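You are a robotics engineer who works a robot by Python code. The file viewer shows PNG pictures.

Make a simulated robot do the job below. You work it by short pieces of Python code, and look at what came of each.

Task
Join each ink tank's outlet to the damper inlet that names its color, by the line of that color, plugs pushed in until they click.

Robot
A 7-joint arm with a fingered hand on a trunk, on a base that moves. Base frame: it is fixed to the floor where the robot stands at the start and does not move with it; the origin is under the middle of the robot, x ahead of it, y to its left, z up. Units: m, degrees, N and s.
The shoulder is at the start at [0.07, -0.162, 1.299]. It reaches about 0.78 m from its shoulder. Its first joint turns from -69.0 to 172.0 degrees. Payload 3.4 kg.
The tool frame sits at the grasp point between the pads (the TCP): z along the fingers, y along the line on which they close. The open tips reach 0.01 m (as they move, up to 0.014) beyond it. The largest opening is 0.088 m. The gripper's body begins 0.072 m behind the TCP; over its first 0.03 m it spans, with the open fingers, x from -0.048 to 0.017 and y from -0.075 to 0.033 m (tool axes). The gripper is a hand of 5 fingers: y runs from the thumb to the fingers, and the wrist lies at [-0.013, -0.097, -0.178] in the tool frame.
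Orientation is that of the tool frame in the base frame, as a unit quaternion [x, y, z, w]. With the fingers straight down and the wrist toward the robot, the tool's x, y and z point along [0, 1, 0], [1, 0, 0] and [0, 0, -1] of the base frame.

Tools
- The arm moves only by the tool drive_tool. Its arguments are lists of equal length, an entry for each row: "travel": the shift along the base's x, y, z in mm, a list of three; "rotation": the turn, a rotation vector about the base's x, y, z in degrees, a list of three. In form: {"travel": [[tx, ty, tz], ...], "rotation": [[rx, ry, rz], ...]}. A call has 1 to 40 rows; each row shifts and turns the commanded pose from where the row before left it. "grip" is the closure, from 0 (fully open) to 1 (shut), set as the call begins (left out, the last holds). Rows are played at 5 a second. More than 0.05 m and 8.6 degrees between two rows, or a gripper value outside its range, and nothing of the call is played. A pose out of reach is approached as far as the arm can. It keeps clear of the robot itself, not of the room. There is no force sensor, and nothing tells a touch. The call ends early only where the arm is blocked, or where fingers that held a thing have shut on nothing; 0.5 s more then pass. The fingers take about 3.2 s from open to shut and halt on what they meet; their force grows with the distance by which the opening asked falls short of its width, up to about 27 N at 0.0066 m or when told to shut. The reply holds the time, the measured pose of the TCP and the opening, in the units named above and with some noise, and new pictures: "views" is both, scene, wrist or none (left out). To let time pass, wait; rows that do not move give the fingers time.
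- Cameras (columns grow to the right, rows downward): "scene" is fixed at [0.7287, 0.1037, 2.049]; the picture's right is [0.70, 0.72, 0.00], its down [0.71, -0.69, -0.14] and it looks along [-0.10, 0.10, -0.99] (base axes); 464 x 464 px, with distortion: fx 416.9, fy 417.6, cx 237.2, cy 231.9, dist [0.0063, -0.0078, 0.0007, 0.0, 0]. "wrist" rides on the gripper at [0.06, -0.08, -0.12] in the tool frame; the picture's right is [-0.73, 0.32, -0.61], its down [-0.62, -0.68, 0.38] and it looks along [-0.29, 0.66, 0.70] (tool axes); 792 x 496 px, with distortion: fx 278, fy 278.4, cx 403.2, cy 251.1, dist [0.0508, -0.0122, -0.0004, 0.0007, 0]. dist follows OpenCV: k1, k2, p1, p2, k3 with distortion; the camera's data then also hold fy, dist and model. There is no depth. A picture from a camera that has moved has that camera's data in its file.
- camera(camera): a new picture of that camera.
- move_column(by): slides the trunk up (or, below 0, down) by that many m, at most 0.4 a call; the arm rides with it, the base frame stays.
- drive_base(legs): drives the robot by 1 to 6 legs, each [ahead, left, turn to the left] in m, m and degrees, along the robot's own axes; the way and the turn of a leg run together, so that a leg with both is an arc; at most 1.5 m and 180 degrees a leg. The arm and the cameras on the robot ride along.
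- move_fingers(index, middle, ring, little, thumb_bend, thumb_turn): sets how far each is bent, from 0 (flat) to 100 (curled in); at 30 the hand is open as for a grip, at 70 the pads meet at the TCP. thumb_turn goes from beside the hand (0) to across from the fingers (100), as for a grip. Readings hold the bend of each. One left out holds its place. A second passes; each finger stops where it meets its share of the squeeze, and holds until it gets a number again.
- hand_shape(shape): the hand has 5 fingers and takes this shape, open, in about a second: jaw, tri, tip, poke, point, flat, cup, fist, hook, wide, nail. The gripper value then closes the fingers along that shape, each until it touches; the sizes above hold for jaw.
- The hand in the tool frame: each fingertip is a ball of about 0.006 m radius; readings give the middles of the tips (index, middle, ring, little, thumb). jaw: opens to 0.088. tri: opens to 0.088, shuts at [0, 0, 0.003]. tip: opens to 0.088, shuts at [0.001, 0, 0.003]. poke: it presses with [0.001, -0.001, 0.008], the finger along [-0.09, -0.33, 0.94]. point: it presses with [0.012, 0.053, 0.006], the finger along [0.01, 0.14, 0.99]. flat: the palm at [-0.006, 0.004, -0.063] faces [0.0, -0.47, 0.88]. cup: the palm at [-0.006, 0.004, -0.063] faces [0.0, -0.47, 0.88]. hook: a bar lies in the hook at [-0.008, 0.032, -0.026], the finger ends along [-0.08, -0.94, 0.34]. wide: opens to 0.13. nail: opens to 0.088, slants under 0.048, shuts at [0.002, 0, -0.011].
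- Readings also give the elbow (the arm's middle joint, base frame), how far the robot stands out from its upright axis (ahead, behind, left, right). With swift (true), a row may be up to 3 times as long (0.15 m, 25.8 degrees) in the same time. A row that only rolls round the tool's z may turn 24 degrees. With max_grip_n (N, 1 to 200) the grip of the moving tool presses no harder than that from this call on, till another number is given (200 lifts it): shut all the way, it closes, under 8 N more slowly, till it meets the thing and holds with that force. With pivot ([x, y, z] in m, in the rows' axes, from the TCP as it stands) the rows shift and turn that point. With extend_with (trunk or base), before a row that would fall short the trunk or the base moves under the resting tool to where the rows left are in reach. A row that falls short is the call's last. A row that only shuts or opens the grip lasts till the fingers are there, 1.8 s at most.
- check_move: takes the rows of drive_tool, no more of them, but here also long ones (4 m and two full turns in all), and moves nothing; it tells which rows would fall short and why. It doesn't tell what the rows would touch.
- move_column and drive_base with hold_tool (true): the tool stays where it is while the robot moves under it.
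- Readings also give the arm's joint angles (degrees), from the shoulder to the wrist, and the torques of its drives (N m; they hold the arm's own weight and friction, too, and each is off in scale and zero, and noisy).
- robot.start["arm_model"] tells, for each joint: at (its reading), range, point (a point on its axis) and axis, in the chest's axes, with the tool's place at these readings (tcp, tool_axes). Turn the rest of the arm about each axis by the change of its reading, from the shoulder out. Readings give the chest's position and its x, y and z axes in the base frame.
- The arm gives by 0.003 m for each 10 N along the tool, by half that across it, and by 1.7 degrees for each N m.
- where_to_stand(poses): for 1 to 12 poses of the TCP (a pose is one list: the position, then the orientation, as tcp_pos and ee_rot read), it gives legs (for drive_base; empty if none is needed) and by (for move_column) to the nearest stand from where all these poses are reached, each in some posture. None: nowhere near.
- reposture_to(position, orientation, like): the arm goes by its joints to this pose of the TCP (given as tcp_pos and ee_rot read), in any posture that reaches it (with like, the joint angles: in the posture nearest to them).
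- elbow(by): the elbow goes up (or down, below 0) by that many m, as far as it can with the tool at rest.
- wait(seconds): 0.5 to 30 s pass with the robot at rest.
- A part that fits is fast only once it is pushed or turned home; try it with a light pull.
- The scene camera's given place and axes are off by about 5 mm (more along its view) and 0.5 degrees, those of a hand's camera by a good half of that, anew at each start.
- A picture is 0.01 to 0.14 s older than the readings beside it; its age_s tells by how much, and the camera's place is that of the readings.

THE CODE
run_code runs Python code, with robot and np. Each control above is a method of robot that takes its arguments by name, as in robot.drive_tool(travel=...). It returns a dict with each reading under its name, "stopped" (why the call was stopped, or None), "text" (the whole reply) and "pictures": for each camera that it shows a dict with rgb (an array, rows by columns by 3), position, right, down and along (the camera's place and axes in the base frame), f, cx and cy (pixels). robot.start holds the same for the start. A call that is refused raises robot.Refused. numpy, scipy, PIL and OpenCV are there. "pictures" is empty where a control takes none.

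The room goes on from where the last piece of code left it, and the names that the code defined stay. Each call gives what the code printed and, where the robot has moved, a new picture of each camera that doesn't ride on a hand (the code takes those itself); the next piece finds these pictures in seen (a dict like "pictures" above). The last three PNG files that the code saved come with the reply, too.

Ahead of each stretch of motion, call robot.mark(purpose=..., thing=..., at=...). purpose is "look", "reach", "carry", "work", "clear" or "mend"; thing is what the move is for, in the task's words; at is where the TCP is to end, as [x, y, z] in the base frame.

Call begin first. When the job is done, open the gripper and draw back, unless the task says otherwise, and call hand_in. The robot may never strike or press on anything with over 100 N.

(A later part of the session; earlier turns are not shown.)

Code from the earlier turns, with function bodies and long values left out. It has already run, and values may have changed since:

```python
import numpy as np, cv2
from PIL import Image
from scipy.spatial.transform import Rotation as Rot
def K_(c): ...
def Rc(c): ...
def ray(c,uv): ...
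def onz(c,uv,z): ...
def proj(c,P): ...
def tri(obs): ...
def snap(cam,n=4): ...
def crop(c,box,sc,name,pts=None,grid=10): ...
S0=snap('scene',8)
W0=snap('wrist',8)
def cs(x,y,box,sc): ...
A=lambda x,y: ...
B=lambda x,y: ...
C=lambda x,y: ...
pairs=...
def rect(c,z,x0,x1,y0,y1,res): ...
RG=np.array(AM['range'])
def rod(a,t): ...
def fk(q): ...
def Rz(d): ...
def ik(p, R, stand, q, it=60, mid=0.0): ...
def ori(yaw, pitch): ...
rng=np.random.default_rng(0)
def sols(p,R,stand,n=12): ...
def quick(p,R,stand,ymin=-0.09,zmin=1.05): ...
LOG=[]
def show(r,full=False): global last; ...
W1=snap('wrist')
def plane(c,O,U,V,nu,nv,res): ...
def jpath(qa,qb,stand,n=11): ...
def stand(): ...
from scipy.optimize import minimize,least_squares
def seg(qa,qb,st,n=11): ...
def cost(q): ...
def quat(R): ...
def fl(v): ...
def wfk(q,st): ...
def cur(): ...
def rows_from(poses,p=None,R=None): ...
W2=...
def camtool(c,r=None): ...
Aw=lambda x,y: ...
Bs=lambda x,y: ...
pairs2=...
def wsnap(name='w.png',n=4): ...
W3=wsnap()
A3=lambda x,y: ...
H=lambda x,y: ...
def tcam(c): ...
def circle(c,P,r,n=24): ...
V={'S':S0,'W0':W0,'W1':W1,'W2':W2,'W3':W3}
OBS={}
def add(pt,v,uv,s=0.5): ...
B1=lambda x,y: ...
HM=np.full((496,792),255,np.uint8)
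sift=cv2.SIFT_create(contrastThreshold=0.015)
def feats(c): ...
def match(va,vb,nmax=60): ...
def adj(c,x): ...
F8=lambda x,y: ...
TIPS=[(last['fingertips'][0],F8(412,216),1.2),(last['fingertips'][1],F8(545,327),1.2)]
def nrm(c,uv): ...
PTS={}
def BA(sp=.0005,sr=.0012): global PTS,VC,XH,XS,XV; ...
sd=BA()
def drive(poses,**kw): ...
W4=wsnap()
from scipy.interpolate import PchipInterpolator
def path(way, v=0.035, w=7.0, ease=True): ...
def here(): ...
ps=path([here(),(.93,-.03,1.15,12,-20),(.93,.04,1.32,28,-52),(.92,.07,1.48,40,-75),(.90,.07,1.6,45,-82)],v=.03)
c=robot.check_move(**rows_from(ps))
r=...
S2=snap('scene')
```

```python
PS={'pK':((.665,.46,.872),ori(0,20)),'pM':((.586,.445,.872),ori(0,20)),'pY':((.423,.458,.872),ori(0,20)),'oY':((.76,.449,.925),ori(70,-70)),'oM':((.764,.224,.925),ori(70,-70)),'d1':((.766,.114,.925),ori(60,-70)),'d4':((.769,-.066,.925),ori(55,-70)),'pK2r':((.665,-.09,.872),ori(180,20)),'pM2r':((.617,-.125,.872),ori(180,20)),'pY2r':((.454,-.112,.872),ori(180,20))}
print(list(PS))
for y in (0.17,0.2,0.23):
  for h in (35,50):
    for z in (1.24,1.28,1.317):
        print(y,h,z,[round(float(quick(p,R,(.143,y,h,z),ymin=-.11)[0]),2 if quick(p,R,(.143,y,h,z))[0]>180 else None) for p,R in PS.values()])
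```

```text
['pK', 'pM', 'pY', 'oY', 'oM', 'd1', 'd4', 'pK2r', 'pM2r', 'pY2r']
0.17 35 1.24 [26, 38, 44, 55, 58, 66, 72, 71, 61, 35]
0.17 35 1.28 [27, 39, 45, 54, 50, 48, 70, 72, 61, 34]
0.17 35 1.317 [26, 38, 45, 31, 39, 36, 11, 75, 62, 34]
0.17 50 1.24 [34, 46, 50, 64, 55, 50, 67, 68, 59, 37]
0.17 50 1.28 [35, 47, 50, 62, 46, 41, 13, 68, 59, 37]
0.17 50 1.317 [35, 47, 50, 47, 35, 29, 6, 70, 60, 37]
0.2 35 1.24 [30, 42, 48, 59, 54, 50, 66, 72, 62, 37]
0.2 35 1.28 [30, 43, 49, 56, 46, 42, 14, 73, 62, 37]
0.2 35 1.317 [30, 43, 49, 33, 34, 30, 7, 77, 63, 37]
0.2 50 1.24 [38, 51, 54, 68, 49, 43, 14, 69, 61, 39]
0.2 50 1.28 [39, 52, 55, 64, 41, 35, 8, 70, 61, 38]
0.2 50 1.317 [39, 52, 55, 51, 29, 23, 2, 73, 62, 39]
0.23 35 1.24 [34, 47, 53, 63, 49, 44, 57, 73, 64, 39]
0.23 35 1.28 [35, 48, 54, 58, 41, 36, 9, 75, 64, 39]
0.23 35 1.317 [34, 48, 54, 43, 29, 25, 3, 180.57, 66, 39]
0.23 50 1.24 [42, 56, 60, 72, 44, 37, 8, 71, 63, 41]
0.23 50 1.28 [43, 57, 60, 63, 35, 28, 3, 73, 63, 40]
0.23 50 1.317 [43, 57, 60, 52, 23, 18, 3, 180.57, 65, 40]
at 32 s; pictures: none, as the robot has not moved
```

```python
d=Rz(-49.9)@np.array([-.003,.13,0])
r=robot.drive_base(legs=[[float(d[0]),float(d[1]),0]],hold_tool=True);show(r)
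def smooth(ps,n=7):
    p,R=cur();P=np.array([p]*(n-1)+[x[0] for x in ps]+[ps[-1][0]]*(n-1));Q=Rot.from_matrix(np.array([R]*(n-1)+[x[1] for x in ps]+[ps[-1][1]]*(n-1)))
    return [(P[i:i+n].mean(0),Q[i:i+n].mean().as_matrix()) for i in range(len(P)-n+1)]
ps=smooth(path([here(),(.76,.11,1.6,70,-85),(.69,.27,1.57,90,-80),(.672,.455,1.50,95,-70)],v=.04,ease=False))
ps2=path([(.672,.455,1.50,95,-70),(.672,.445,1.46,90,-68),(.672,.36,1.40,75,-58),(.672,.14,1.17,40,-30),(.672,-.04,.97,10,-5),(.672,-.085,.874,0,8)],v=.035)
print(len(ps),len(ps2));c=robot.check_move(**rows_from(ps));print(c['text'])
print(robot.check_move(**rows_from(ps[::2]+ps2[::2]+ps2[-1:]))['text'])
```

```text
{'stopped': None, 'time_s': 35.5, 'tcp_pos': [0.898, 0.0669, 1.6021], 'finger_gap': 0.0109, 'joint angles': [151.7, 66.9, -104.4, 65.7, 35.5, -72.5, -50.9], 'elbow': [0.5642, 0.0165, 1.4432], 'chest position': [0.1412, 0.1856, 1.3179]}
20 27
would fall short: row 6, 7, 8, 9 (row 6: joint 1, 6 at its end (1 is at the shoulder); short by 0.018 m and 3.0 degrees; another posture of the arm reaches the last pose; with extend_with the robot looks for a place from which the rows are in reach)
fingertips at the last pose, as now bent (base frame): [[0.672, 0.465, 1.491], [0.677, 0.466, 1.505], [0.629, 0.448, 1.537], [0.628, 0.447, 1.547], [0.676, 0.442, 1.497]]
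would fall short: row 4, 5, 6, 7, 15, 16, 17, 18, 19, 20, 21, 22, 23, 24, 25 (row 4: joint 1, 6 at its end (1 is at the shoulder); short by 0.051 m and 8.0 degrees; another posture of the arm reaches the last pose; with extend_with the robot looks for a place from which the rows are in reach)
fingertips at the last pose, as now bent (base frame): [[0.681, -0.077, 0.871], [0.682, -0.092, 0.868], [0.669, -0.113, 0.924], [0.668, -0.123, 0.927], [0.658, -0.084, 0.871]]
at 36 s; pictures: scene
```

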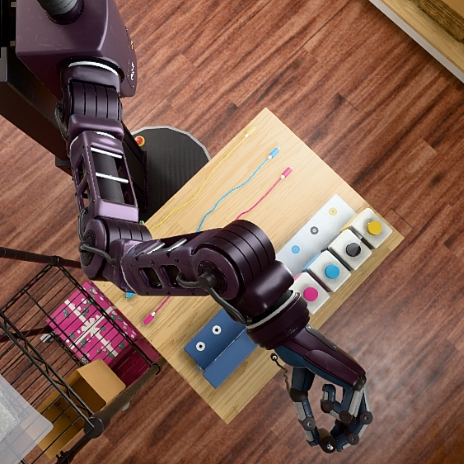

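```python
def sim(ps,q=None,st=None,mid=0.0,every=3):
    q=np.array(last['joint angles'] if q is None else q,float);st=st or stand();out=[]
    for i,(p,R) in enumerate(ps):
        q,e,pts=ik(p,R,st,q,12,mid);out.append(q)
        if every and (i%every==0 or i==len(ps)-1): print(i,np.round(p,2),q.round(0),round(e,3),pts[3].round(2))
    return np.array(out)
pl=path([(.937,-.124,1.02,-2,8),(.93,-.03,1.15,12,-20),(.93,.04,1.32,28,-52),(.92,.07,1.48,40,-75),(.90,.07,1.6,45,-82)],v=.03)
sim(pl,[31.1, 59.0, 32.7, 32.4, 33.7, -58.9, -10.0],(.144,.057,49.8,1.317),every=6)
print();sim(ps+ps2);
```

```text
0 [ 0.94 -0.12  1.03] [ 30.  58.  32.  36.  33. -60.  -9.] 0.0 [ 0.58 -0.1   1.2 ]
6 [ 0.93 -0.02  1.16] [ 42.  60.   3.  66.  20. -81.  -1.] 0.015 [ 0.6  -0.07  1.22]
12 [0.93 0.04 1.32] [ 88.  66. -59.  72.  24. -81.  -7.] 0.041 [ 0.62 -0.06  1.33]
18 [0.92 0.07 1.49] [119.  61. -87.  71.  23. -81. -26.] 0.007 [ 0.61 -0.04  1.4 ]
23 [0.9  0.07 1.6 ] [131.  53. -86.  60.  25. -79. -43.] 0.0 [ 0.59 -0.02  1.45]

0 [0.89 0.07 1.6 ] [ 152.   68. -104.   68.   36.  -73.  -51.] 0.0 [0.57 0.01 1.44]
3 [0.85 0.08 1.6 ] [ 157.   74. -102.   84.   41.  -80.  -54.] 0.0 [ 0.56 -0.02  1.42]
6 [0.77 0.13 1.6 ] [ 170.   79. -107.  101.   55.  -81.  -53.] 0.023 [ 0.55 -0.04  1.4 ]
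9 [0.71 0.21 1.58] [ 170.   75. -108.  111.   67.  -81.  -42.] 0.008 [ 0.55 -0.03  1.42]
12 [0.69 0.32 1.55] [ 162.   66. -110.  114.   68.  -75.  -27.] 0.0 [0.55 0.   1.46]
15 [0.68 0.41 1.52] [ 153.   55. -112.  110.   66.  -69.  -15.] 0.0 [0.56 0.06 1.49]
18 [0.67 0.45 1.5 ] [ 148.   49. -112.  107.   64.  -66.  -10.] 0.0 [0.56 0.09 1.5 ]
21 [0.67 0.45 1.47] [ 146.   50. -114.  111.   60.  -70.   -2.] 0.0 [0.56 0.1  1.49]
24 [0.67 0.37 1.41] [ 152.   57. -122.  123.   63.  -81.   13.] 0.004 [0.56 0.05 1.48]
27 [0.67 0.29 1.34] [ 170.   62. -147.  133.   64.  -81.   27.] 0.006 [0.55 0.   1.47]
30 [0.67 0.23 1.27] [ 170.   86. -147.  142.   58.  -81.   27.] 0.1 [ 0.56 -0.04  1.35]
33 [0.67 0.16 1.19] [106. 105. -94. 144.  50. -81.  31.] 0.054 [ 0.51 -0.1   1.3 ]
36 [0.67 0.09 1.12] [  95.  120. -101.  139.   42.  -72.   38.] 0.0 [ 0.44 -0.15  1.3 ]
39 [0.67 0.02 1.05] [  96.  130. -115.  128.   38.  -55.   41.] 0.0 [ 0.39 -0.16  1.29]
42 [ 0.67 -0.04  0.97] [ 102.  135. -128.  111.   40.  -37.   42.] 0.0 [ 0.37 -0.16  1.26]
45 [ 0.67 -0.08  0.88] [ 110.  132. -145.   89.   51.  -15.   40.] 0.0 [ 0.38 -0.15  1.23]
46 [ 0.67 -0.08  0.87] [ 111.  131. -147.   86.   55.  -12.   39.] 0.008 [ 0.38 -0.15  1.23]
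at 36 s; pictures: none, as the robot has not moved
```

```python
MID=RG.mean(1);HALF=(RG[:,1]-RG[:,0])/2
def emu(ps,q=None,st=None,g=6,pw=5):
    q=np.array(last['joint angles'] if q is None else q,float);st=st or stand();B=Rz(st[2]);o=np.array([st[0],st[1],st[3]]);Q=[];E=[]
    for p,R in ps:
        p=B.T@(np.array(p)-o);R=B.T@R
        for k in range(2):
            pp,RR,pts,axs=fk(q);M=R@RR.T
            e=np.r_[p-pp,.125*np.array([M[2,1]-M[1,2],M[0,2]-M[2,0],M[1,0]-M[0,1]])]
            J=np.r_[np.cross(axs,pp-pts).T,.25*axs.T];Ji=J.T@np.linalg.inv(J@J.T+1e-4*np.eye(6));dq=np.degrees(Ji@e)
            if k==0: dq+=(np.eye(7)-Ji@J)@(-g*np.clip((q-MID)/HALF,-1.1,1.1)**pw*100/HALF)
            q=q+dq
        Q.append(q);E.append(B@pts[3]+o)
    return np.array(Q),np.array(E)
for g,pw in [(0,1),(3,1),(10,1),(5,3),(15,3),(5,5),(15,5),(30,7)]:
    print(g,pw,emu(pl,[31.1, 59.0, 32.7, 32.4, 33.7, -58.9, -10.0],(.144,.057,49.8,1.317),g,pw)[0][-1].round(0))
import time
XY=[(.76,.11,1.6),(.69,.27,1.57),(.672,.455,1.50),(.672,.30,1.33),(.672,.14,1.17),(.672,-.01,1.0)]
def mk(x,v=.05,w=10):
    W_=[(*p,x[2*i],x[2*i+1]) for i,p in enumerate(XY)]
    return path([here()]+W_[:3],v,w,False),path(W_[2:]+[(.672,-.085,.874,0,8)],v,w,False)
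def cst(x,z):
    a_,b_=mk(x);s=list(stand());s[3]=z;Q,E=emu(a_+b_,st=s,g=10,pw=3)
    lim=np.maximum(0,np.abs(Q-MID)-HALF+12).max(0).sum()
    dz=np.maximum(0,np.abs(E[:,2]-1.285)-.02);cl=np.hypot(np.maximum(0,E[:,1]+.218),dz).min()
    X=np.r_[[here()[3:]],x.reshape(-1,2),[[0,8]]]
    return lim+500*max(0,.12-cl)+.05*np.abs(np.diff(X,axis=0)).sum(),Q,E,cl
t0=time.time();best={}
for z in (1.318,1.45):
    x=np.array([80,-90,110,-90,110,-80,110,-65,80,-45,35,-15.]);c=cst(x,z)[0];t1=time.time()
    while time.time()-t1<20:
        y=x+rng.normal(0,8,12)*(rng.random(12)<.4);cy=cst(y,z)[0]
        if cy<c:x,c=y,cy
    _,Q,E,cl=cst(x,z);best[z]=x;print(z,c,x.round(0),cl);print(np.c_[Q.round(0),E.round(2)][::3])
```

```text
0 1 [108.  44. -35.  60.  -4. -82. -62.]
3 1 [108.  44. -35.  60.  -4. -82. -62.]
10 1 [108.  44. -34.  60.  -4. -82. -63.]
5 3 [109.  45. -38.  60.  -2. -82. -61.]
15 3 [114.  49. -50.  60.   6. -82. -56.]
5 5 [109.  46. -39.  60.  -1. -82. -61.]
15 5 [116.  50. -55.  60.   9. -82. -54.]
30 7 [135.  53. -95.  60.  29. -77. -39.]
1.318 28.270466047451148 [  97. -139.  105. -107.  111. -106.  109.  -52.  104.  -16.   39.  -15.] 0.10160404539817378
[[ 152.     74.   -102.     77.     33.    -68.    -55.      0.57   -0.01
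     1.41]
 [ 145.     93.    -92.     96.     36.    -44.    -74.      0.55   -0.06
     1.33]
 [ 126.    105.    -79.    100.     95.    -12.   -128.      0.51   -0.1
     1.29]
 [  83.    112.    -42.    119.     62.    -14.    -63.      0.47   -0.13
     1.37]
 [  78.     79.    -24.    126.     52.    -57.    -53.      0.59   -0.
     1.33]
 [  76.     56.    -37.    123.     27.    -59.    -47.      0.62    0.12
     1.29]
 [  74.     74.    -33.    130.     57.    -67.    -35.      0.6     0.02
     1.31]
 [  64.    102.    -39.    128.     93.    -51.    -40.      0.52   -0.09
     1.36]
 [  64.    115.    -61.    116.    124.    -53.    -67.      0.47   -0.12
     1.38]
 [  66.    124.    -88.    114.    128.    -38.    -77.      0.43   -0.15
     1.38]
 [  49.    125.    -98.    118.    118.     -3.    -51.      0.43   -0.14
     1.41]
 [  18.    113.    -95.    114.    140.     30.    -41.      0.51   -0.08
     1.41]
 [  27.     99.   -113.     94.    125.     31.      4.      0.53   -0.08
     1.34]]
1.45 58.05154998067568 [103. -83. 102. -76. 117. -64. 100. -35.  58. -40.  19. -12.] 0.1317726825943556
[[ 148.     93.   -105.     98.     34.    -70.    -46.      0.55   -0.06
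     1.44]
 [ 144.    103.    -86.    101.     72.    -64.    -77.      0.53   -0.08
     1.42]
 [ 135.    108.    -75.    114.     92.    -65.    -77.      0.5    -0.1
     1.41]
 [ 120.     93.    -73.    131.     71.    -65.    -39.      0.55   -0.07
     1.46]
 [ 109.     74.    -78.    124.     63.    -58.    -27.      0.6     0.02
     1.49]
 [ 103.     79.    -80.    121.     78.    -57.    -30.      0.59    0.01
     1.47]
 [  92.     96.    -86.    131.     72.    -50.    -20.      0.54   -0.07
     1.45]
 [  84.    108.   -106.    140.     22.    -49.     23.      0.49   -0.12
     1.45]
 [  81.    105.   -129.    132.     -5.    -60.     62.      0.5    -0.11
     1.44]
 [  80.    102.   -144.    110.    -12.    -41.    102.      0.51   -0.1
     1.44]
 [ 129.    134.   -159.     76.    -61.      7.    135.      0.55   -0.06
     1.42]]
at 36 s; pictures: none, as the robot has not moved
```

```python
d=Rz(-49.9)@np.array([0,.06,0])
r=robot.drive_base(legs=[[float(d[0]),float(d[1]),0]],hold_tool=True);show(r)
XY=[(.76,.11,1.6),(.69,.27,1.57),(.672,.475,1.50),(.672,.33,1.33),(.672,.18,1.17),(.672,.03,1.0)]
def mk(x,v=.05,w=10):
    W_=[(*p,x[2*i],x[2*i+1]) for i,p in enumerate(XY)]
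    return path([here()]+W_[:3],v,w,False),path(W_[2:]+[(.672,-.06,.874,0,8)],v,w,False)
for x in ([75,-105,100,-110,110,-95,110,-60,90,-30,40,-10],[60,-115,75,-125,90,-110,80,-90,60,-60,30,-25],[70,-110,100,-115,120,-100,130,-75,105,-45,55,-20],[50,-125,60,-135,80,-125,70,-110,50,-85,25,-45],[97,-120,105,-107,111,-106,109,-52,104,-16,39,-15]):
    a_,b_=mk(x);print(x,len(a_),len(b_),robot.check_move(**rows_from((a_+b_)[:40]))['text'].split('\n')[0])
```

```text
{'stopped': None, 'time_s': 37.5, 'tcp_pos': [0.8988, 0.0678, 1.6004], 'finger_gap': 0.0108, 'joint angles': [155.8, 71.3, -101.5, 63.5, 36.1, -70.6, -60.5], 'elbow': [0.5611, 0.0574, 1.4319], 'chest position': [0.1419, 0.2467, 1.3169]}
[75, -105, 100, -110, 110, -95, 110, -60, 90, -30, 40, -10] 12 19 every row is in reach
[60, -115, 75, -125, 90, -110, 80, -90, 60, -60, 30, -25] 12 19 would fall short: row 15, 16, 17, 18, 19, 20, 21, 22, 23, 24, 25, 26, 27, 28, 29, 30, 31 (row 15: joint 3, 4, 6 at its end (1 is at the shoulder); short by 0.049 m and 5.0 degrees; another posture of the arm reaches the last pose; with extend_with the robot looks for a place from which the rows are in reach)
[70, -110, 100, -115, 120, -100, 130, -75, 105, -45, 55, -20] 12 21 every row is in reach
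[50, -125, 60, -135, 80, -125, 70, -110, 50, -85, 25, -45] 13 20 would fall short: row 16, 17, 18, 19, 20, 21, 22, 23, 24, 25, 26, 27, 28, 29, 30, 31, 32, 33 (row 16: joint 4 at its end (1 is at the shoulder); short by 0.026 m and 2.0 degrees; another posture of the arm reaches the last pose; with extend_with the robot looks for a place from which the rows are in reach)
[97, -120, 105, -107, 111, -106, 109, -52, 104, -16, 39, -15] 15 22 every row is in reach
at 38 s; pictures: scene
```

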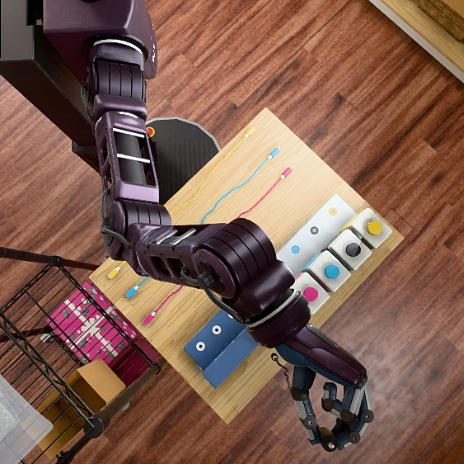

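```python
x=[75,-105,100,-110,110,-95,110,-60,90,-30,40,-10]
a_,b_=mk(x,.04,7);ps=smooth(a_)
def go(ps,**kw):
    c=robot.check_move(**rows_from(ps))['text']
    if 'every row is in reach' not in c: raise Exception(c)
    return drive(ps,**kw)
r=go(ps)
W6=wsnap(n=1);S2=snap('scene',1);crop(S2,(150,60,440,330),4,'a.png',pts=proj(S2,(.672,.475,.9)))
```

```text
{'stopped': None, 'time_s': 42.7, 'tcp_pos': [0.6707, 0.4768, 1.4997], 'finger_gap': 0.0107, 'joint angles': [128.7, 71.1, -92.6, 125.0, 41.2, -53.1, -24.8], 'elbow': [0.5913, 0.0942, 1.3978], 'chest position': [0.1422, 0.2476, 1.3174]}
at 44 s; pictures: scene, w.png, a.png
```

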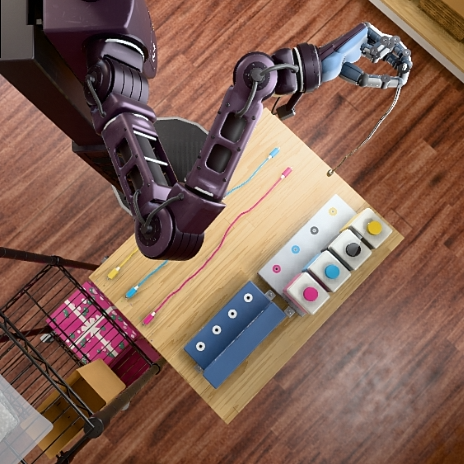

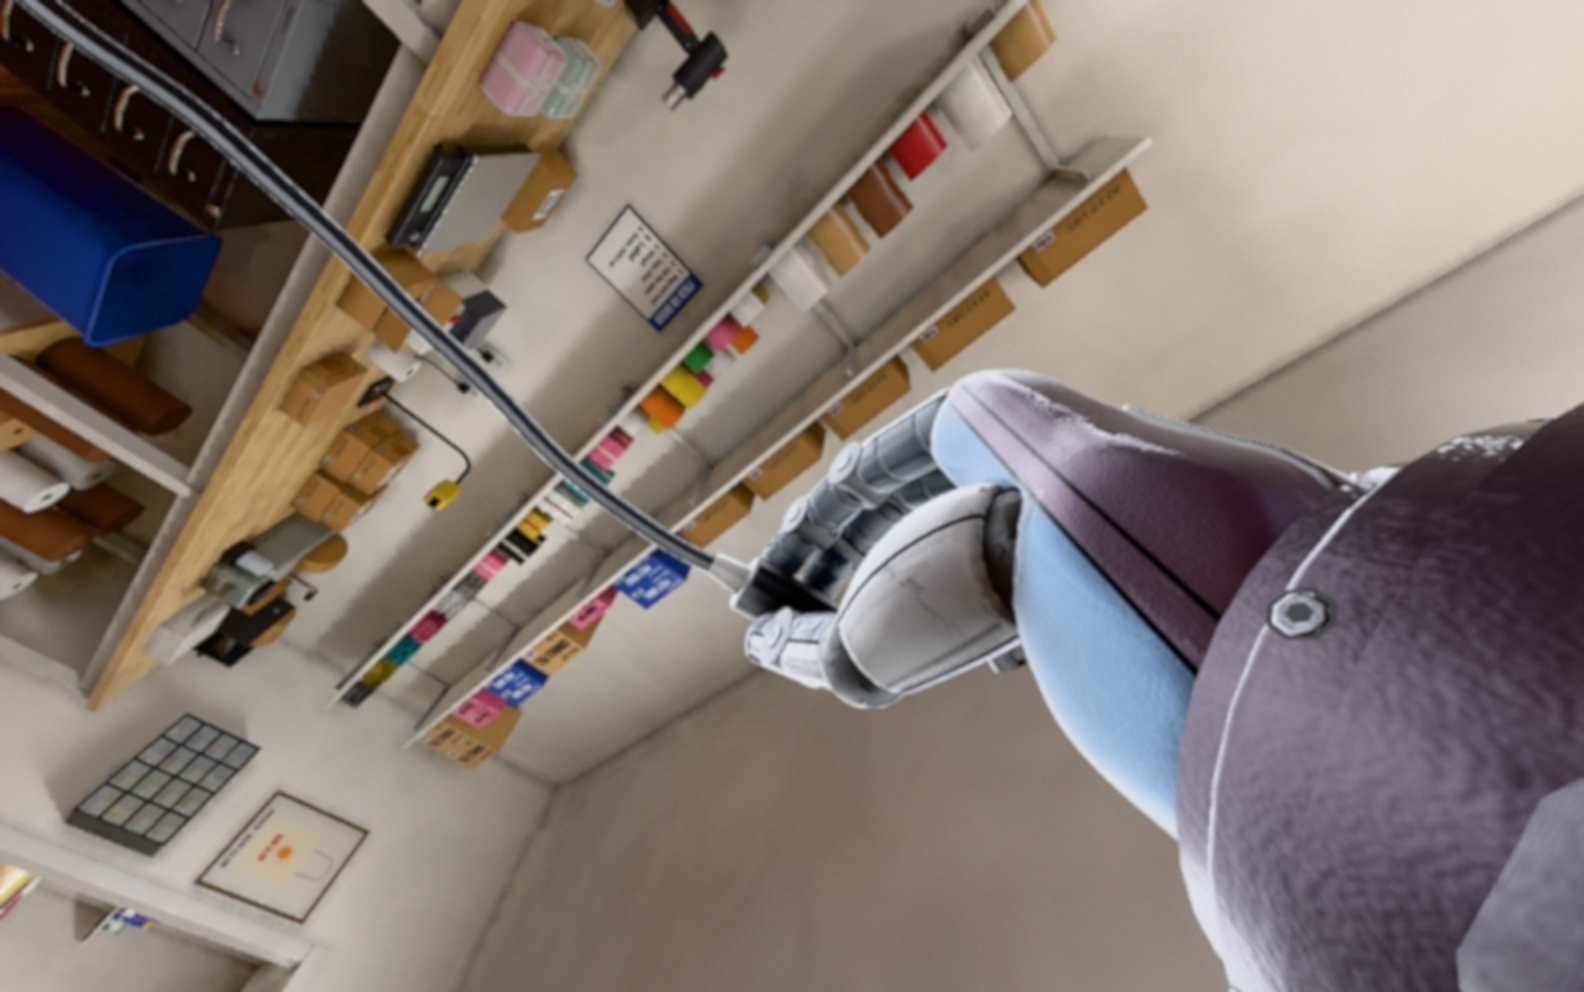

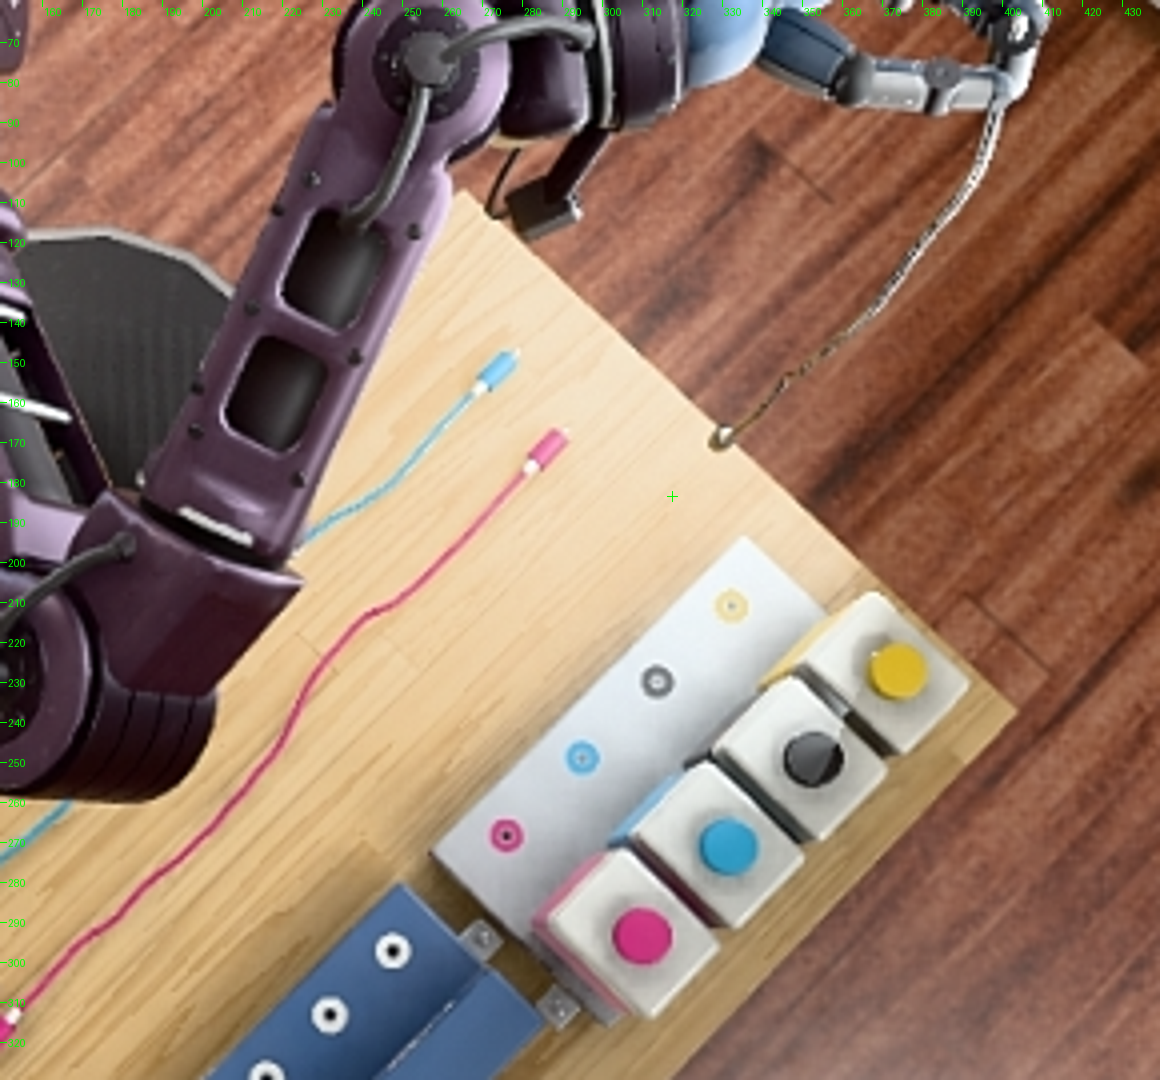

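```python
ims=[]
for i in range(10):
    c=robot.camera(camera='scene')['pictures']['scene'];ims.append(c['rgb'][140:230,275:365])
Image.fromarray(np.vstack([np.hstack(ims[:5]),np.hstack(ims[5:])])).resize((1350,540),Image.BICUBIC).save('a.png')
```

```text
at 47 s; pictures: a.png
```

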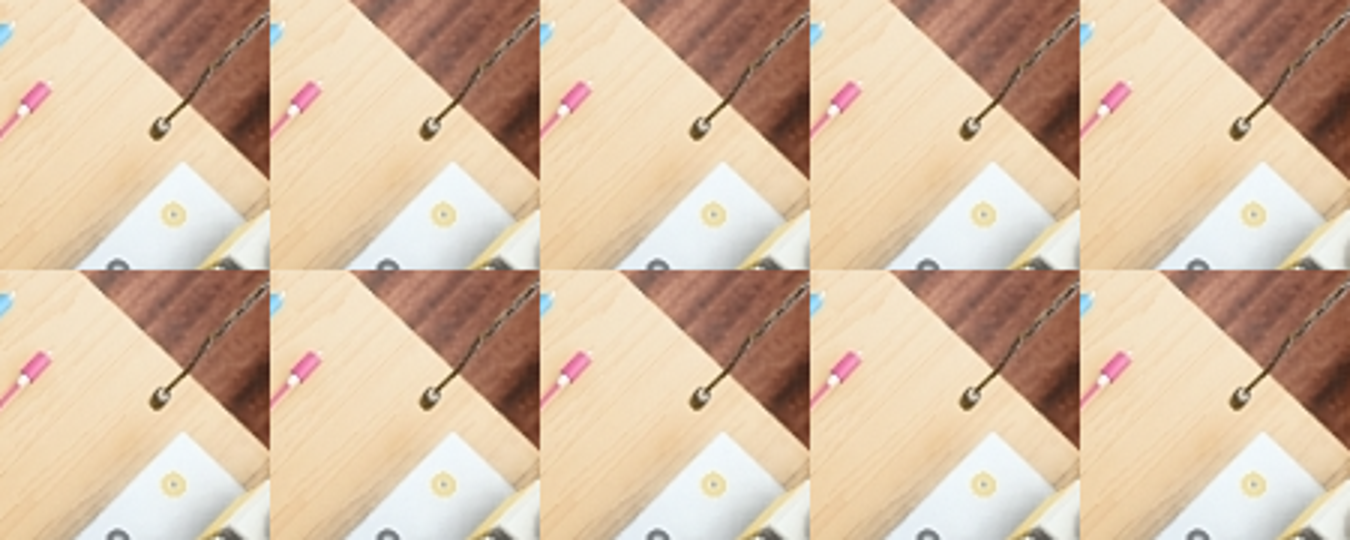

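```python
ps=path([here(),(.67,.45,1.465,110,-90),(.68,.315,1.33,110,-60),(.685,.155,1.17,90,-30),(.675,0.0,1.0,40,-10),(.665,-.085,.91,5,6)],v=.035,w=7)
print(len(ps));r=go(ps)
W6=wsnap(n=1);S2=snap('scene',2);rect(adj(S2,XS),.865,0.35,1.0,-.25,.6,.0007).save('a.png')
```

```text
29
{'stopped': None, 'time_s': 53.9, 'tcp_pos': [0.6662, -0.0869, 0.9105], 'finger_gap': 0.0092, 'joint angles': [112.9, 140.3, -130.4, 79.7, 94.1, -27.5, -18.1], 'elbow': [0.3432, -0.0925, 1.2141], 'chest position': [0.141, 0.2468, 1.3176]}
at 54 s; pictures: scene, w.png, a.png
```

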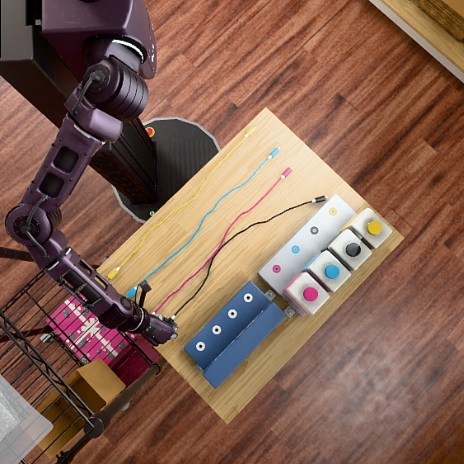

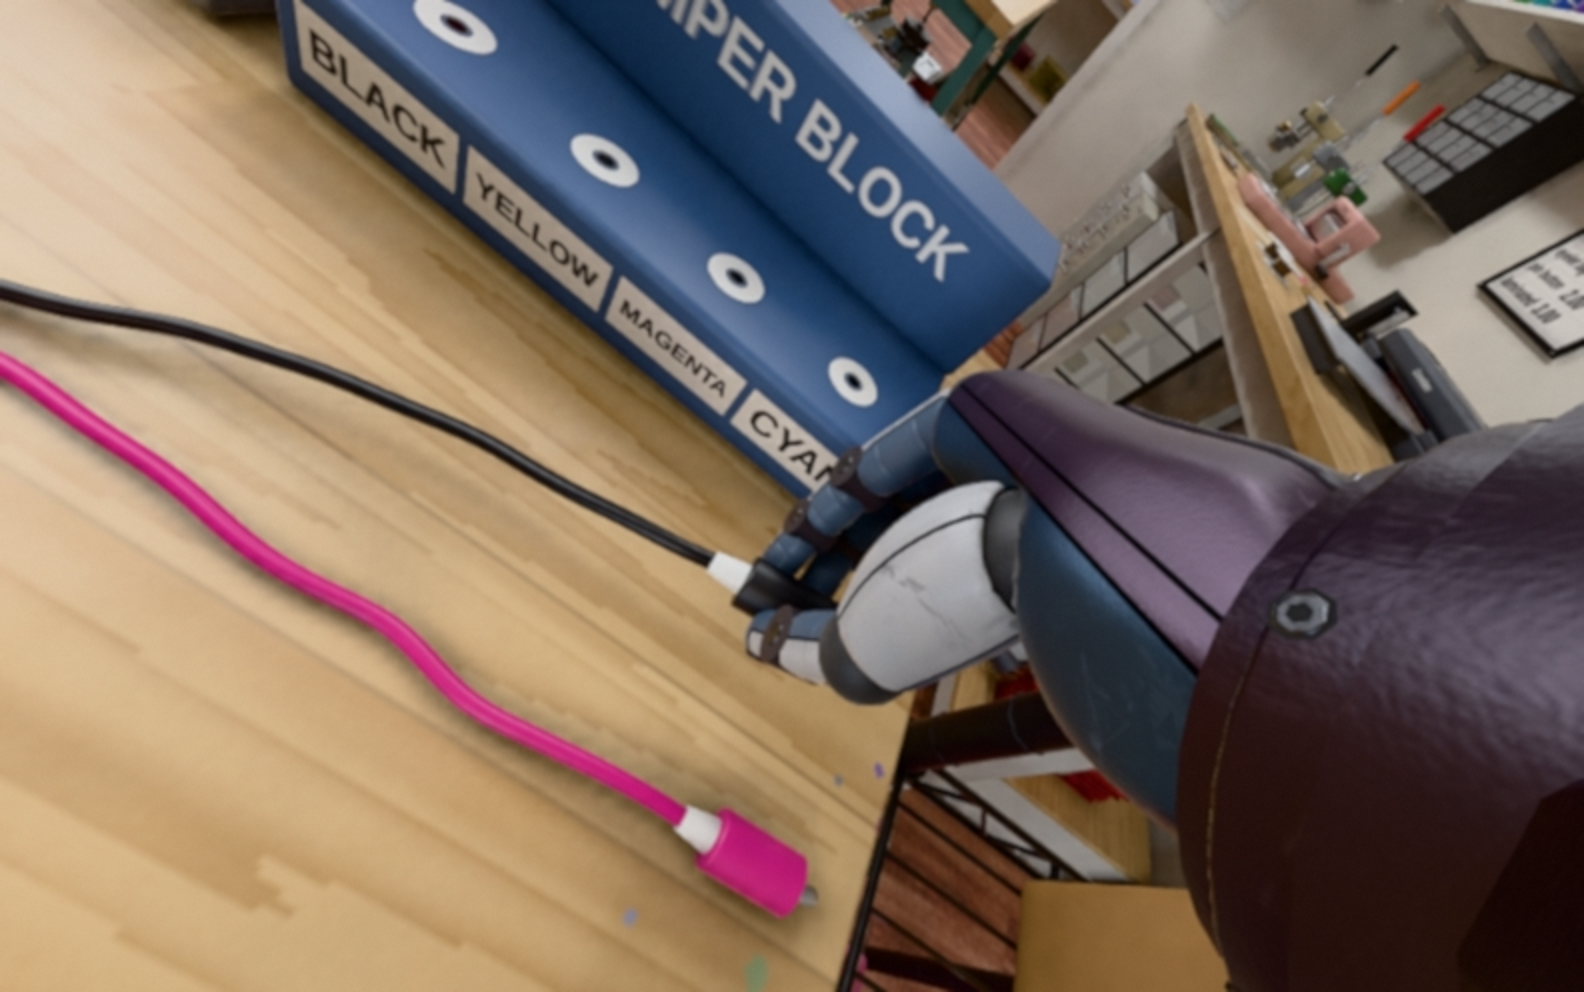

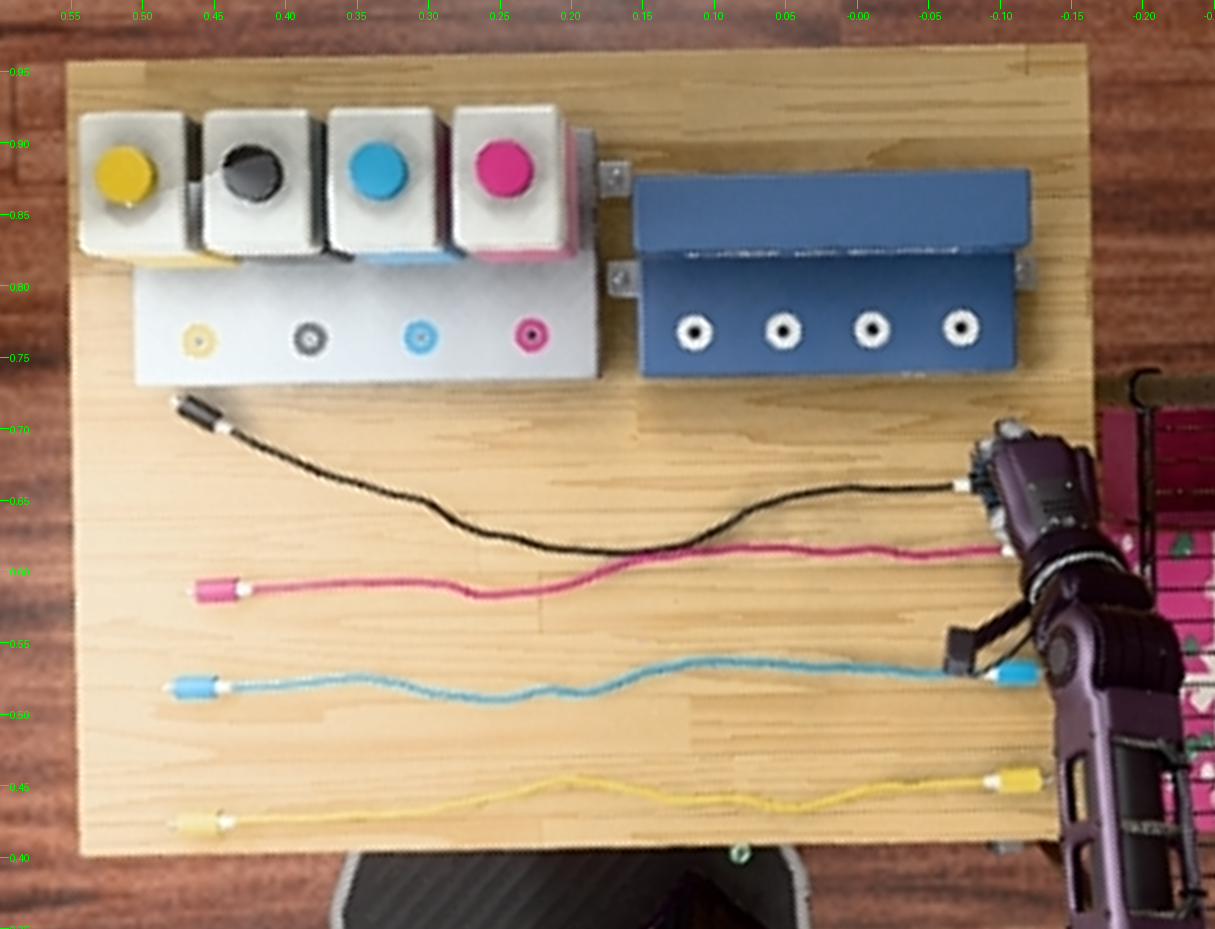

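```python
ps=path([here(),(.655,-.135,.985,0,-8)],v=.025,w=7)
r=go(ps)
def top(n=2,box=(0.35,1.0,-.25,.6),res=.0007,z=.867):
    global SL
    SL=adj(snap('scene',n),XS);rect(SL,z,*box,res).save('a.png')
W7=wsnap(n=2);top()
```

```text
{'stopped': None, 'time_s': 55.5, 'tcp_pos': [0.6541, -0.1334, 0.9858], 'finger_gap': 0.0092, 'joint angles': [91.2, 140.6, -120.4, 94.7, 63.5, -25.6, 20.0], 'elbow': [0.3281, -0.1122, 1.2946], 'chest position': [0.1407, 0.2454, 1.3135]}
at 56 s; pictures: scene, w.png, a.png
```

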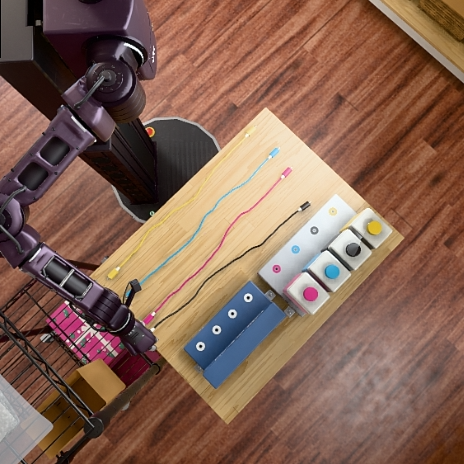

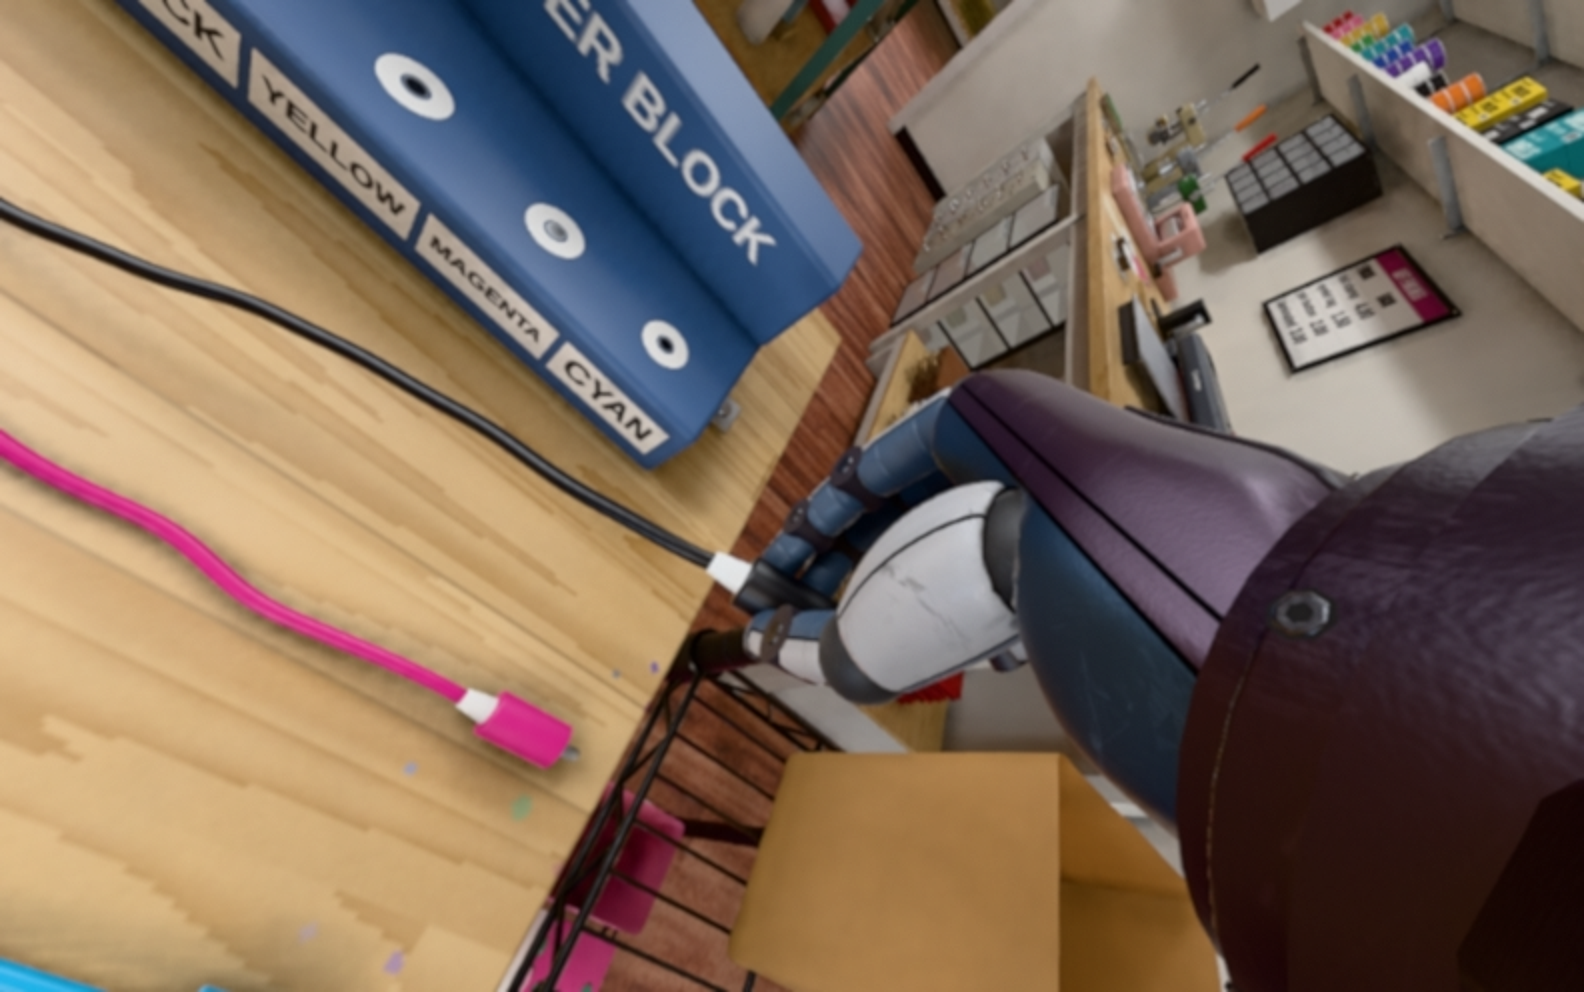

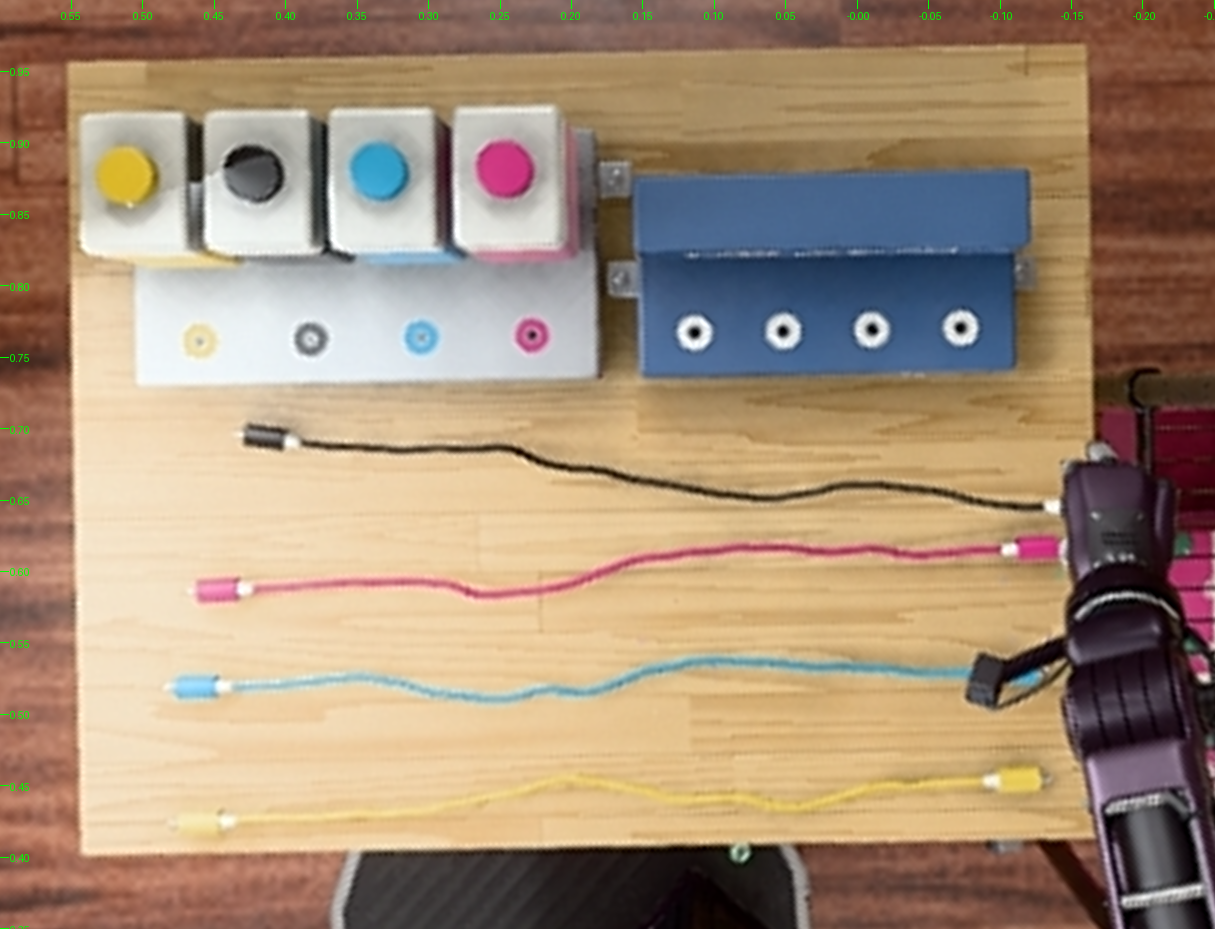

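```python
def patch(c,P,h=.018,res=.0002):
    n=int(2*h/res)+1
    return np.array(plane(c,(P[0]+h,P[1]+h,P[2]),(0,-1,0),(-1,0,0),n,n,res)).astype(float)
def ring(c,P,r0=.0095,r1=.0145,h=.02,res=.0002,dbg=None):
    # fit the outer edge of a socket ring in the rectified picture; returns centre, radius, pixel
    P=np.array(P,float)
    for it in range(3):
        im=cv2.GaussianBlur(patch(c,P,h,res),(0,0),1.5);m=(im.shape[0]-1)/2
        w=.002 if it==0 else 0
        th=np.linspace(0,2*np.pi,72,endpoint=False);rs=np.arange(r0-w,r1+w,res/2)
        u=(m+np.outer(np.cos(th),rs)/res).astype(np.float32);v=(m+np.outer(np.sin(th),rs)/res).astype(np.float32)
        pr=cv2.remap(im.astype(np.float32),u,v,cv2.INTER_LINEAR);g=np.linalg.norm(np.gradient(pr,axis=1),axis=2)
        g=cv2.GaussianBlur(g,(0,1),3,sigmaY=.1);rr=rs[g.argmax(1)];X=np.c_[rr*np.cos(th),rr*np.sin(th)]
        s=least_squares(lambda x:np.linalg.norm(X-x[:2],axis=1)-x[2]-x[3]*np.cos(2*th)-x[4]*np.sin(2*th),[0,0,np.median(rr),0,0],loss='cauchy',f_scale=.0003)
        P=P+np.array([-s.x[1],-s.x[0],0])
    if dbg is not None:
        im=np.ascontiguousarray(patch(c,P,h,res).astype(np.uint8));cv2.circle(im,(int(m),int(m)),int(s.x[2]/res),(0,255,0),1);cv2.circle(im,(int(m),int(m)),1,(0,255,0),1);dbg.append(im)
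    return P,s.x[2],proj(c,P),np.median(np.abs(s.fun))
V['W4']=W4;V['W6']=W6;V['W7']=W7;dbg=[]
for v,ks in {'S':['oY','oK','oC','oM','d1','d2','d3','d4'],'W0':['oY','oK','oC','oM','d1','d2'],'W1':['oM','d1','d2','d3','d4'],'W6':['d1','d2','d3','d4'],'W7':['d2','d3','d4']}.items():
    c=VC[v] if v in VC else adj(V[v],XH)
    for k in ks:
        P,rad,uv,e=ring(c,PTS[k],dbg=dbg);print(v,k,P,round(rad,4),round(e,5));add(k,v,uv,.25)
def sheet(dbg,name='a.png',n=7):
    d=dbg+[np.zeros_like(dbg[0])]*(-len(dbg)%n);Image.fromarray(np.vstack([np.hstack(d[i:i+n]) for i in range(0,len(d),n)])).save(name)
sheet(dbg)
for k,(a_,b_) in {'spot1':((630,917),(410,768)),'spot2':((756,972),(521,807)),'spot3':((879,770),(654,667)),'spot4':((838,781),(616,673)),'pM2':((753,863),(524,730))}.items(): add(k,'W6',H(*a_),.6);add(k,'W7',H(*b_),.6)
add('pM2','S',C(317,1097));add('c4','W7',H(840,342),1)
print(match('W3','W4',50),match('W6','W7',80),match('W2','W7',30),match('W0','W6',30))
sd=BA()
for v in XV: print(v,XV[v])
for k in PTS:
    if k[0]!='f': print(k,PTS[k],sd[k])
```

```text
S oY [0.7604 0.4486 0.9054] 0.0115 0.00023
S oK [0.7618 0.3737 0.9055] 0.0111 0.00018
S oC [0.7628 0.299  0.9049] 0.0112 0.0002
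S oM [0.7643 0.224  0.9052] 0.0111 0.00019
S d1 [0.7661 0.1138 0.9057] 0.0116 0.0001
S d2 [0.7672 0.0535 0.9056] 0.0118 0.00013
S d3 [ 0.7681 -0.0061  0.9055] 0.0116 0.00013
S d4 [ 0.7694 -0.0665  0.9055] 0.0116 0.00016
W0 oY [0.7588 0.4474 0.9054] 0.0114 0.00054
W0 oK [0.7607 0.3728 0.9055] 0.0111 0.00036
W0 oC [0.762  0.2979 0.9049] 0.0109 0.00054
W0 oM [0.7633 0.2231 0.9052] 0.011 0.00045
W0 d1 [0.7658 0.1133 0.9057] 0.0126 0.00038
W0 d2 [0.7665 0.0533 0.9056] 0.0129 0.00029
W1 oM [0.7616 0.2247 0.9052] 0.0105 0.00035
W1 d1 [0.7651 0.1138 0.9057] 0.013 0.00049
W1 d2 [0.7668 0.0539 0.9056] 0.0133 0.00034
W1 d3 [ 0.7679 -0.0062  0.9055] 0.0129 0.00036
W1 d4 [ 0.769  -0.0662  0.9055] 0.0126 0.00038
W6 d1 [0.7644 0.1135 0.9057] 0.0117 9e-05
W6 d2 [0.7656 0.0538 0.9056] 0.0118 3e-05
W6 d3 [ 0.767  -0.0061  0.9055] 0.0118 5e-05
W6 d4 [ 0.768  -0.0662  0.9055] 0.0119 5e-05
W7 d2 [0.7668 0.0539 0.9056] 0.0118 5e-05
W7 d3 [ 0.7681 -0.0061  0.9055] 0.0118 4e-05
W7 d4 [ 0.7691 -0.0662  0.9055] 0.0119 6e-05
50 80 30 12
rms 0.6342844255205028 XH [ 0.0007  0.0025 -0.004   0.0019  0.0024 -0.0051] [0.0005 0.0006 0.0015 0.0013 0.0011 0.0017] XS [ 0.0015 -0.0011  0.001   0.0027 -0.0024  0.0003]
W0 [-0.0002 -0.0003 -0.0001  0.0004  0.0013  0.0003]
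W1 [-0.0001  0.0002 -0.0001  0.0013 -0.0004 -0.0021]
W2 [ 0.0002  0.0001  0.0002  0.0003  0.0008 -0.0003]
W3 [ 0.0002  0.0002  0.0001 -0.0007  0.0006  0.0007]
W4 [-0.0006 -0.0001 -0.0003 -0.0003  0.0001  0.0007]
W6 [ 0.0005 -0.0002  0.0005 -0.0012 -0.0005  0.0003]
W7 [-0.      0.0002 -0.0005  0.0004 -0.0017  0.0002]
oY [0.7602 0.4483 0.904 ] [0.0019 0.0011 0.0021]
oK [0.7615 0.3734 0.9046] [0.0018 0.001  0.002 ]
oC [0.7624 0.2984 0.9044] [0.0017 0.001  0.0019]
oM [0.7641 0.2238 0.9039] [0.0016 0.0009 0.0017]
d1 [0.7655 0.1136 0.9056] [0.0012 0.0008 0.0014]
d2 [0.7666 0.0536 0.9057] [0.0012 0.0008 0.0014]
pY [0.4225 0.4619 0.8641] [0.002  0.0015 0.0031]
pC [0.5188 0.4637 0.8671] [0.0021 0.0014 0.0029]
pM [0.5861 0.448  0.8668] [0.0022 0.0014 0.0029]
bY [0.4252 0.4418 0.865 ] [0.002  0.0014 0.0031]
bC [0.5193 0.4443 0.8669] [0.0021 0.0014 0.0029]
bM [0.5875 0.429  0.8675] [0.0021 0.0014 0.0029]
corner [0.3992 0.548  0.8539] [0.0026 0.0027 0.0047]
corner2 [0.9578 0.5567 0.8577] [0.004  0.0029 0.005 ]
capY [0.8544 0.4514 1.0479] [0.0031 0.0022 0.0034]
capM [0.8582 0.2258 1.0493] [0.0029 0.002  0.0035]
capC [0.8567 0.301  1.0479] [0.003  0.002  0.0034]
rack [0.7304 0.4926 0.9006] [0.0033 0.0024 0.0043]
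damp [0.736  0.1495 0.9019] [0.003  0.0021 0.0044]
damptop [0.8634 0.1527 0.9643] [0.003  0.0021 0.0041]
d3 [ 0.7678 -0.0065  0.9057] [0.0013 0.0007 0.0014]
d4 [ 0.769  -0.0665  0.9056] [0.0013 0.0007 0.0014]
pK2 [ 0.9356 -0.1245  0.8685] [0.0023 0.0015 0.0065]
bK2 [ 0.9359 -0.1058  0.8668] [0.0018 0.0009 0.0041]
c4 [ 0.9715 -0.1628  0.8567] [0.0015 0.0011 0.0024]
dtop2 [ 0.8691 -0.1024  0.959 ] [0.0019 0.0025 0.011 ]
seam [ 0.9686 -0.119   0.8599] [0.0021 0.001  0.0037]
seam2 [ 0.9495 -0.1194  0.8596] [0.0022 0.0011 0.0046]
spot1 [ 0.5924 -0.1041  0.8602] [0.0011 0.0014 0.0048]
spot2 [ 0.5975 -0.1438  0.8589] [0.0011 0.0019 0.004 ]
spot3 [ 0.6644 -0.1605  0.8613] [0.002  0.0023 0.0041]
spot4 [ 0.6528 -0.1471  0.8602] [0.0019 0.0021 0.0042]
pM2 [ 0.6159 -0.1256  0.8691] [0.0012 0.0014 0.0032]
at 56 s; pictures: a.png
```

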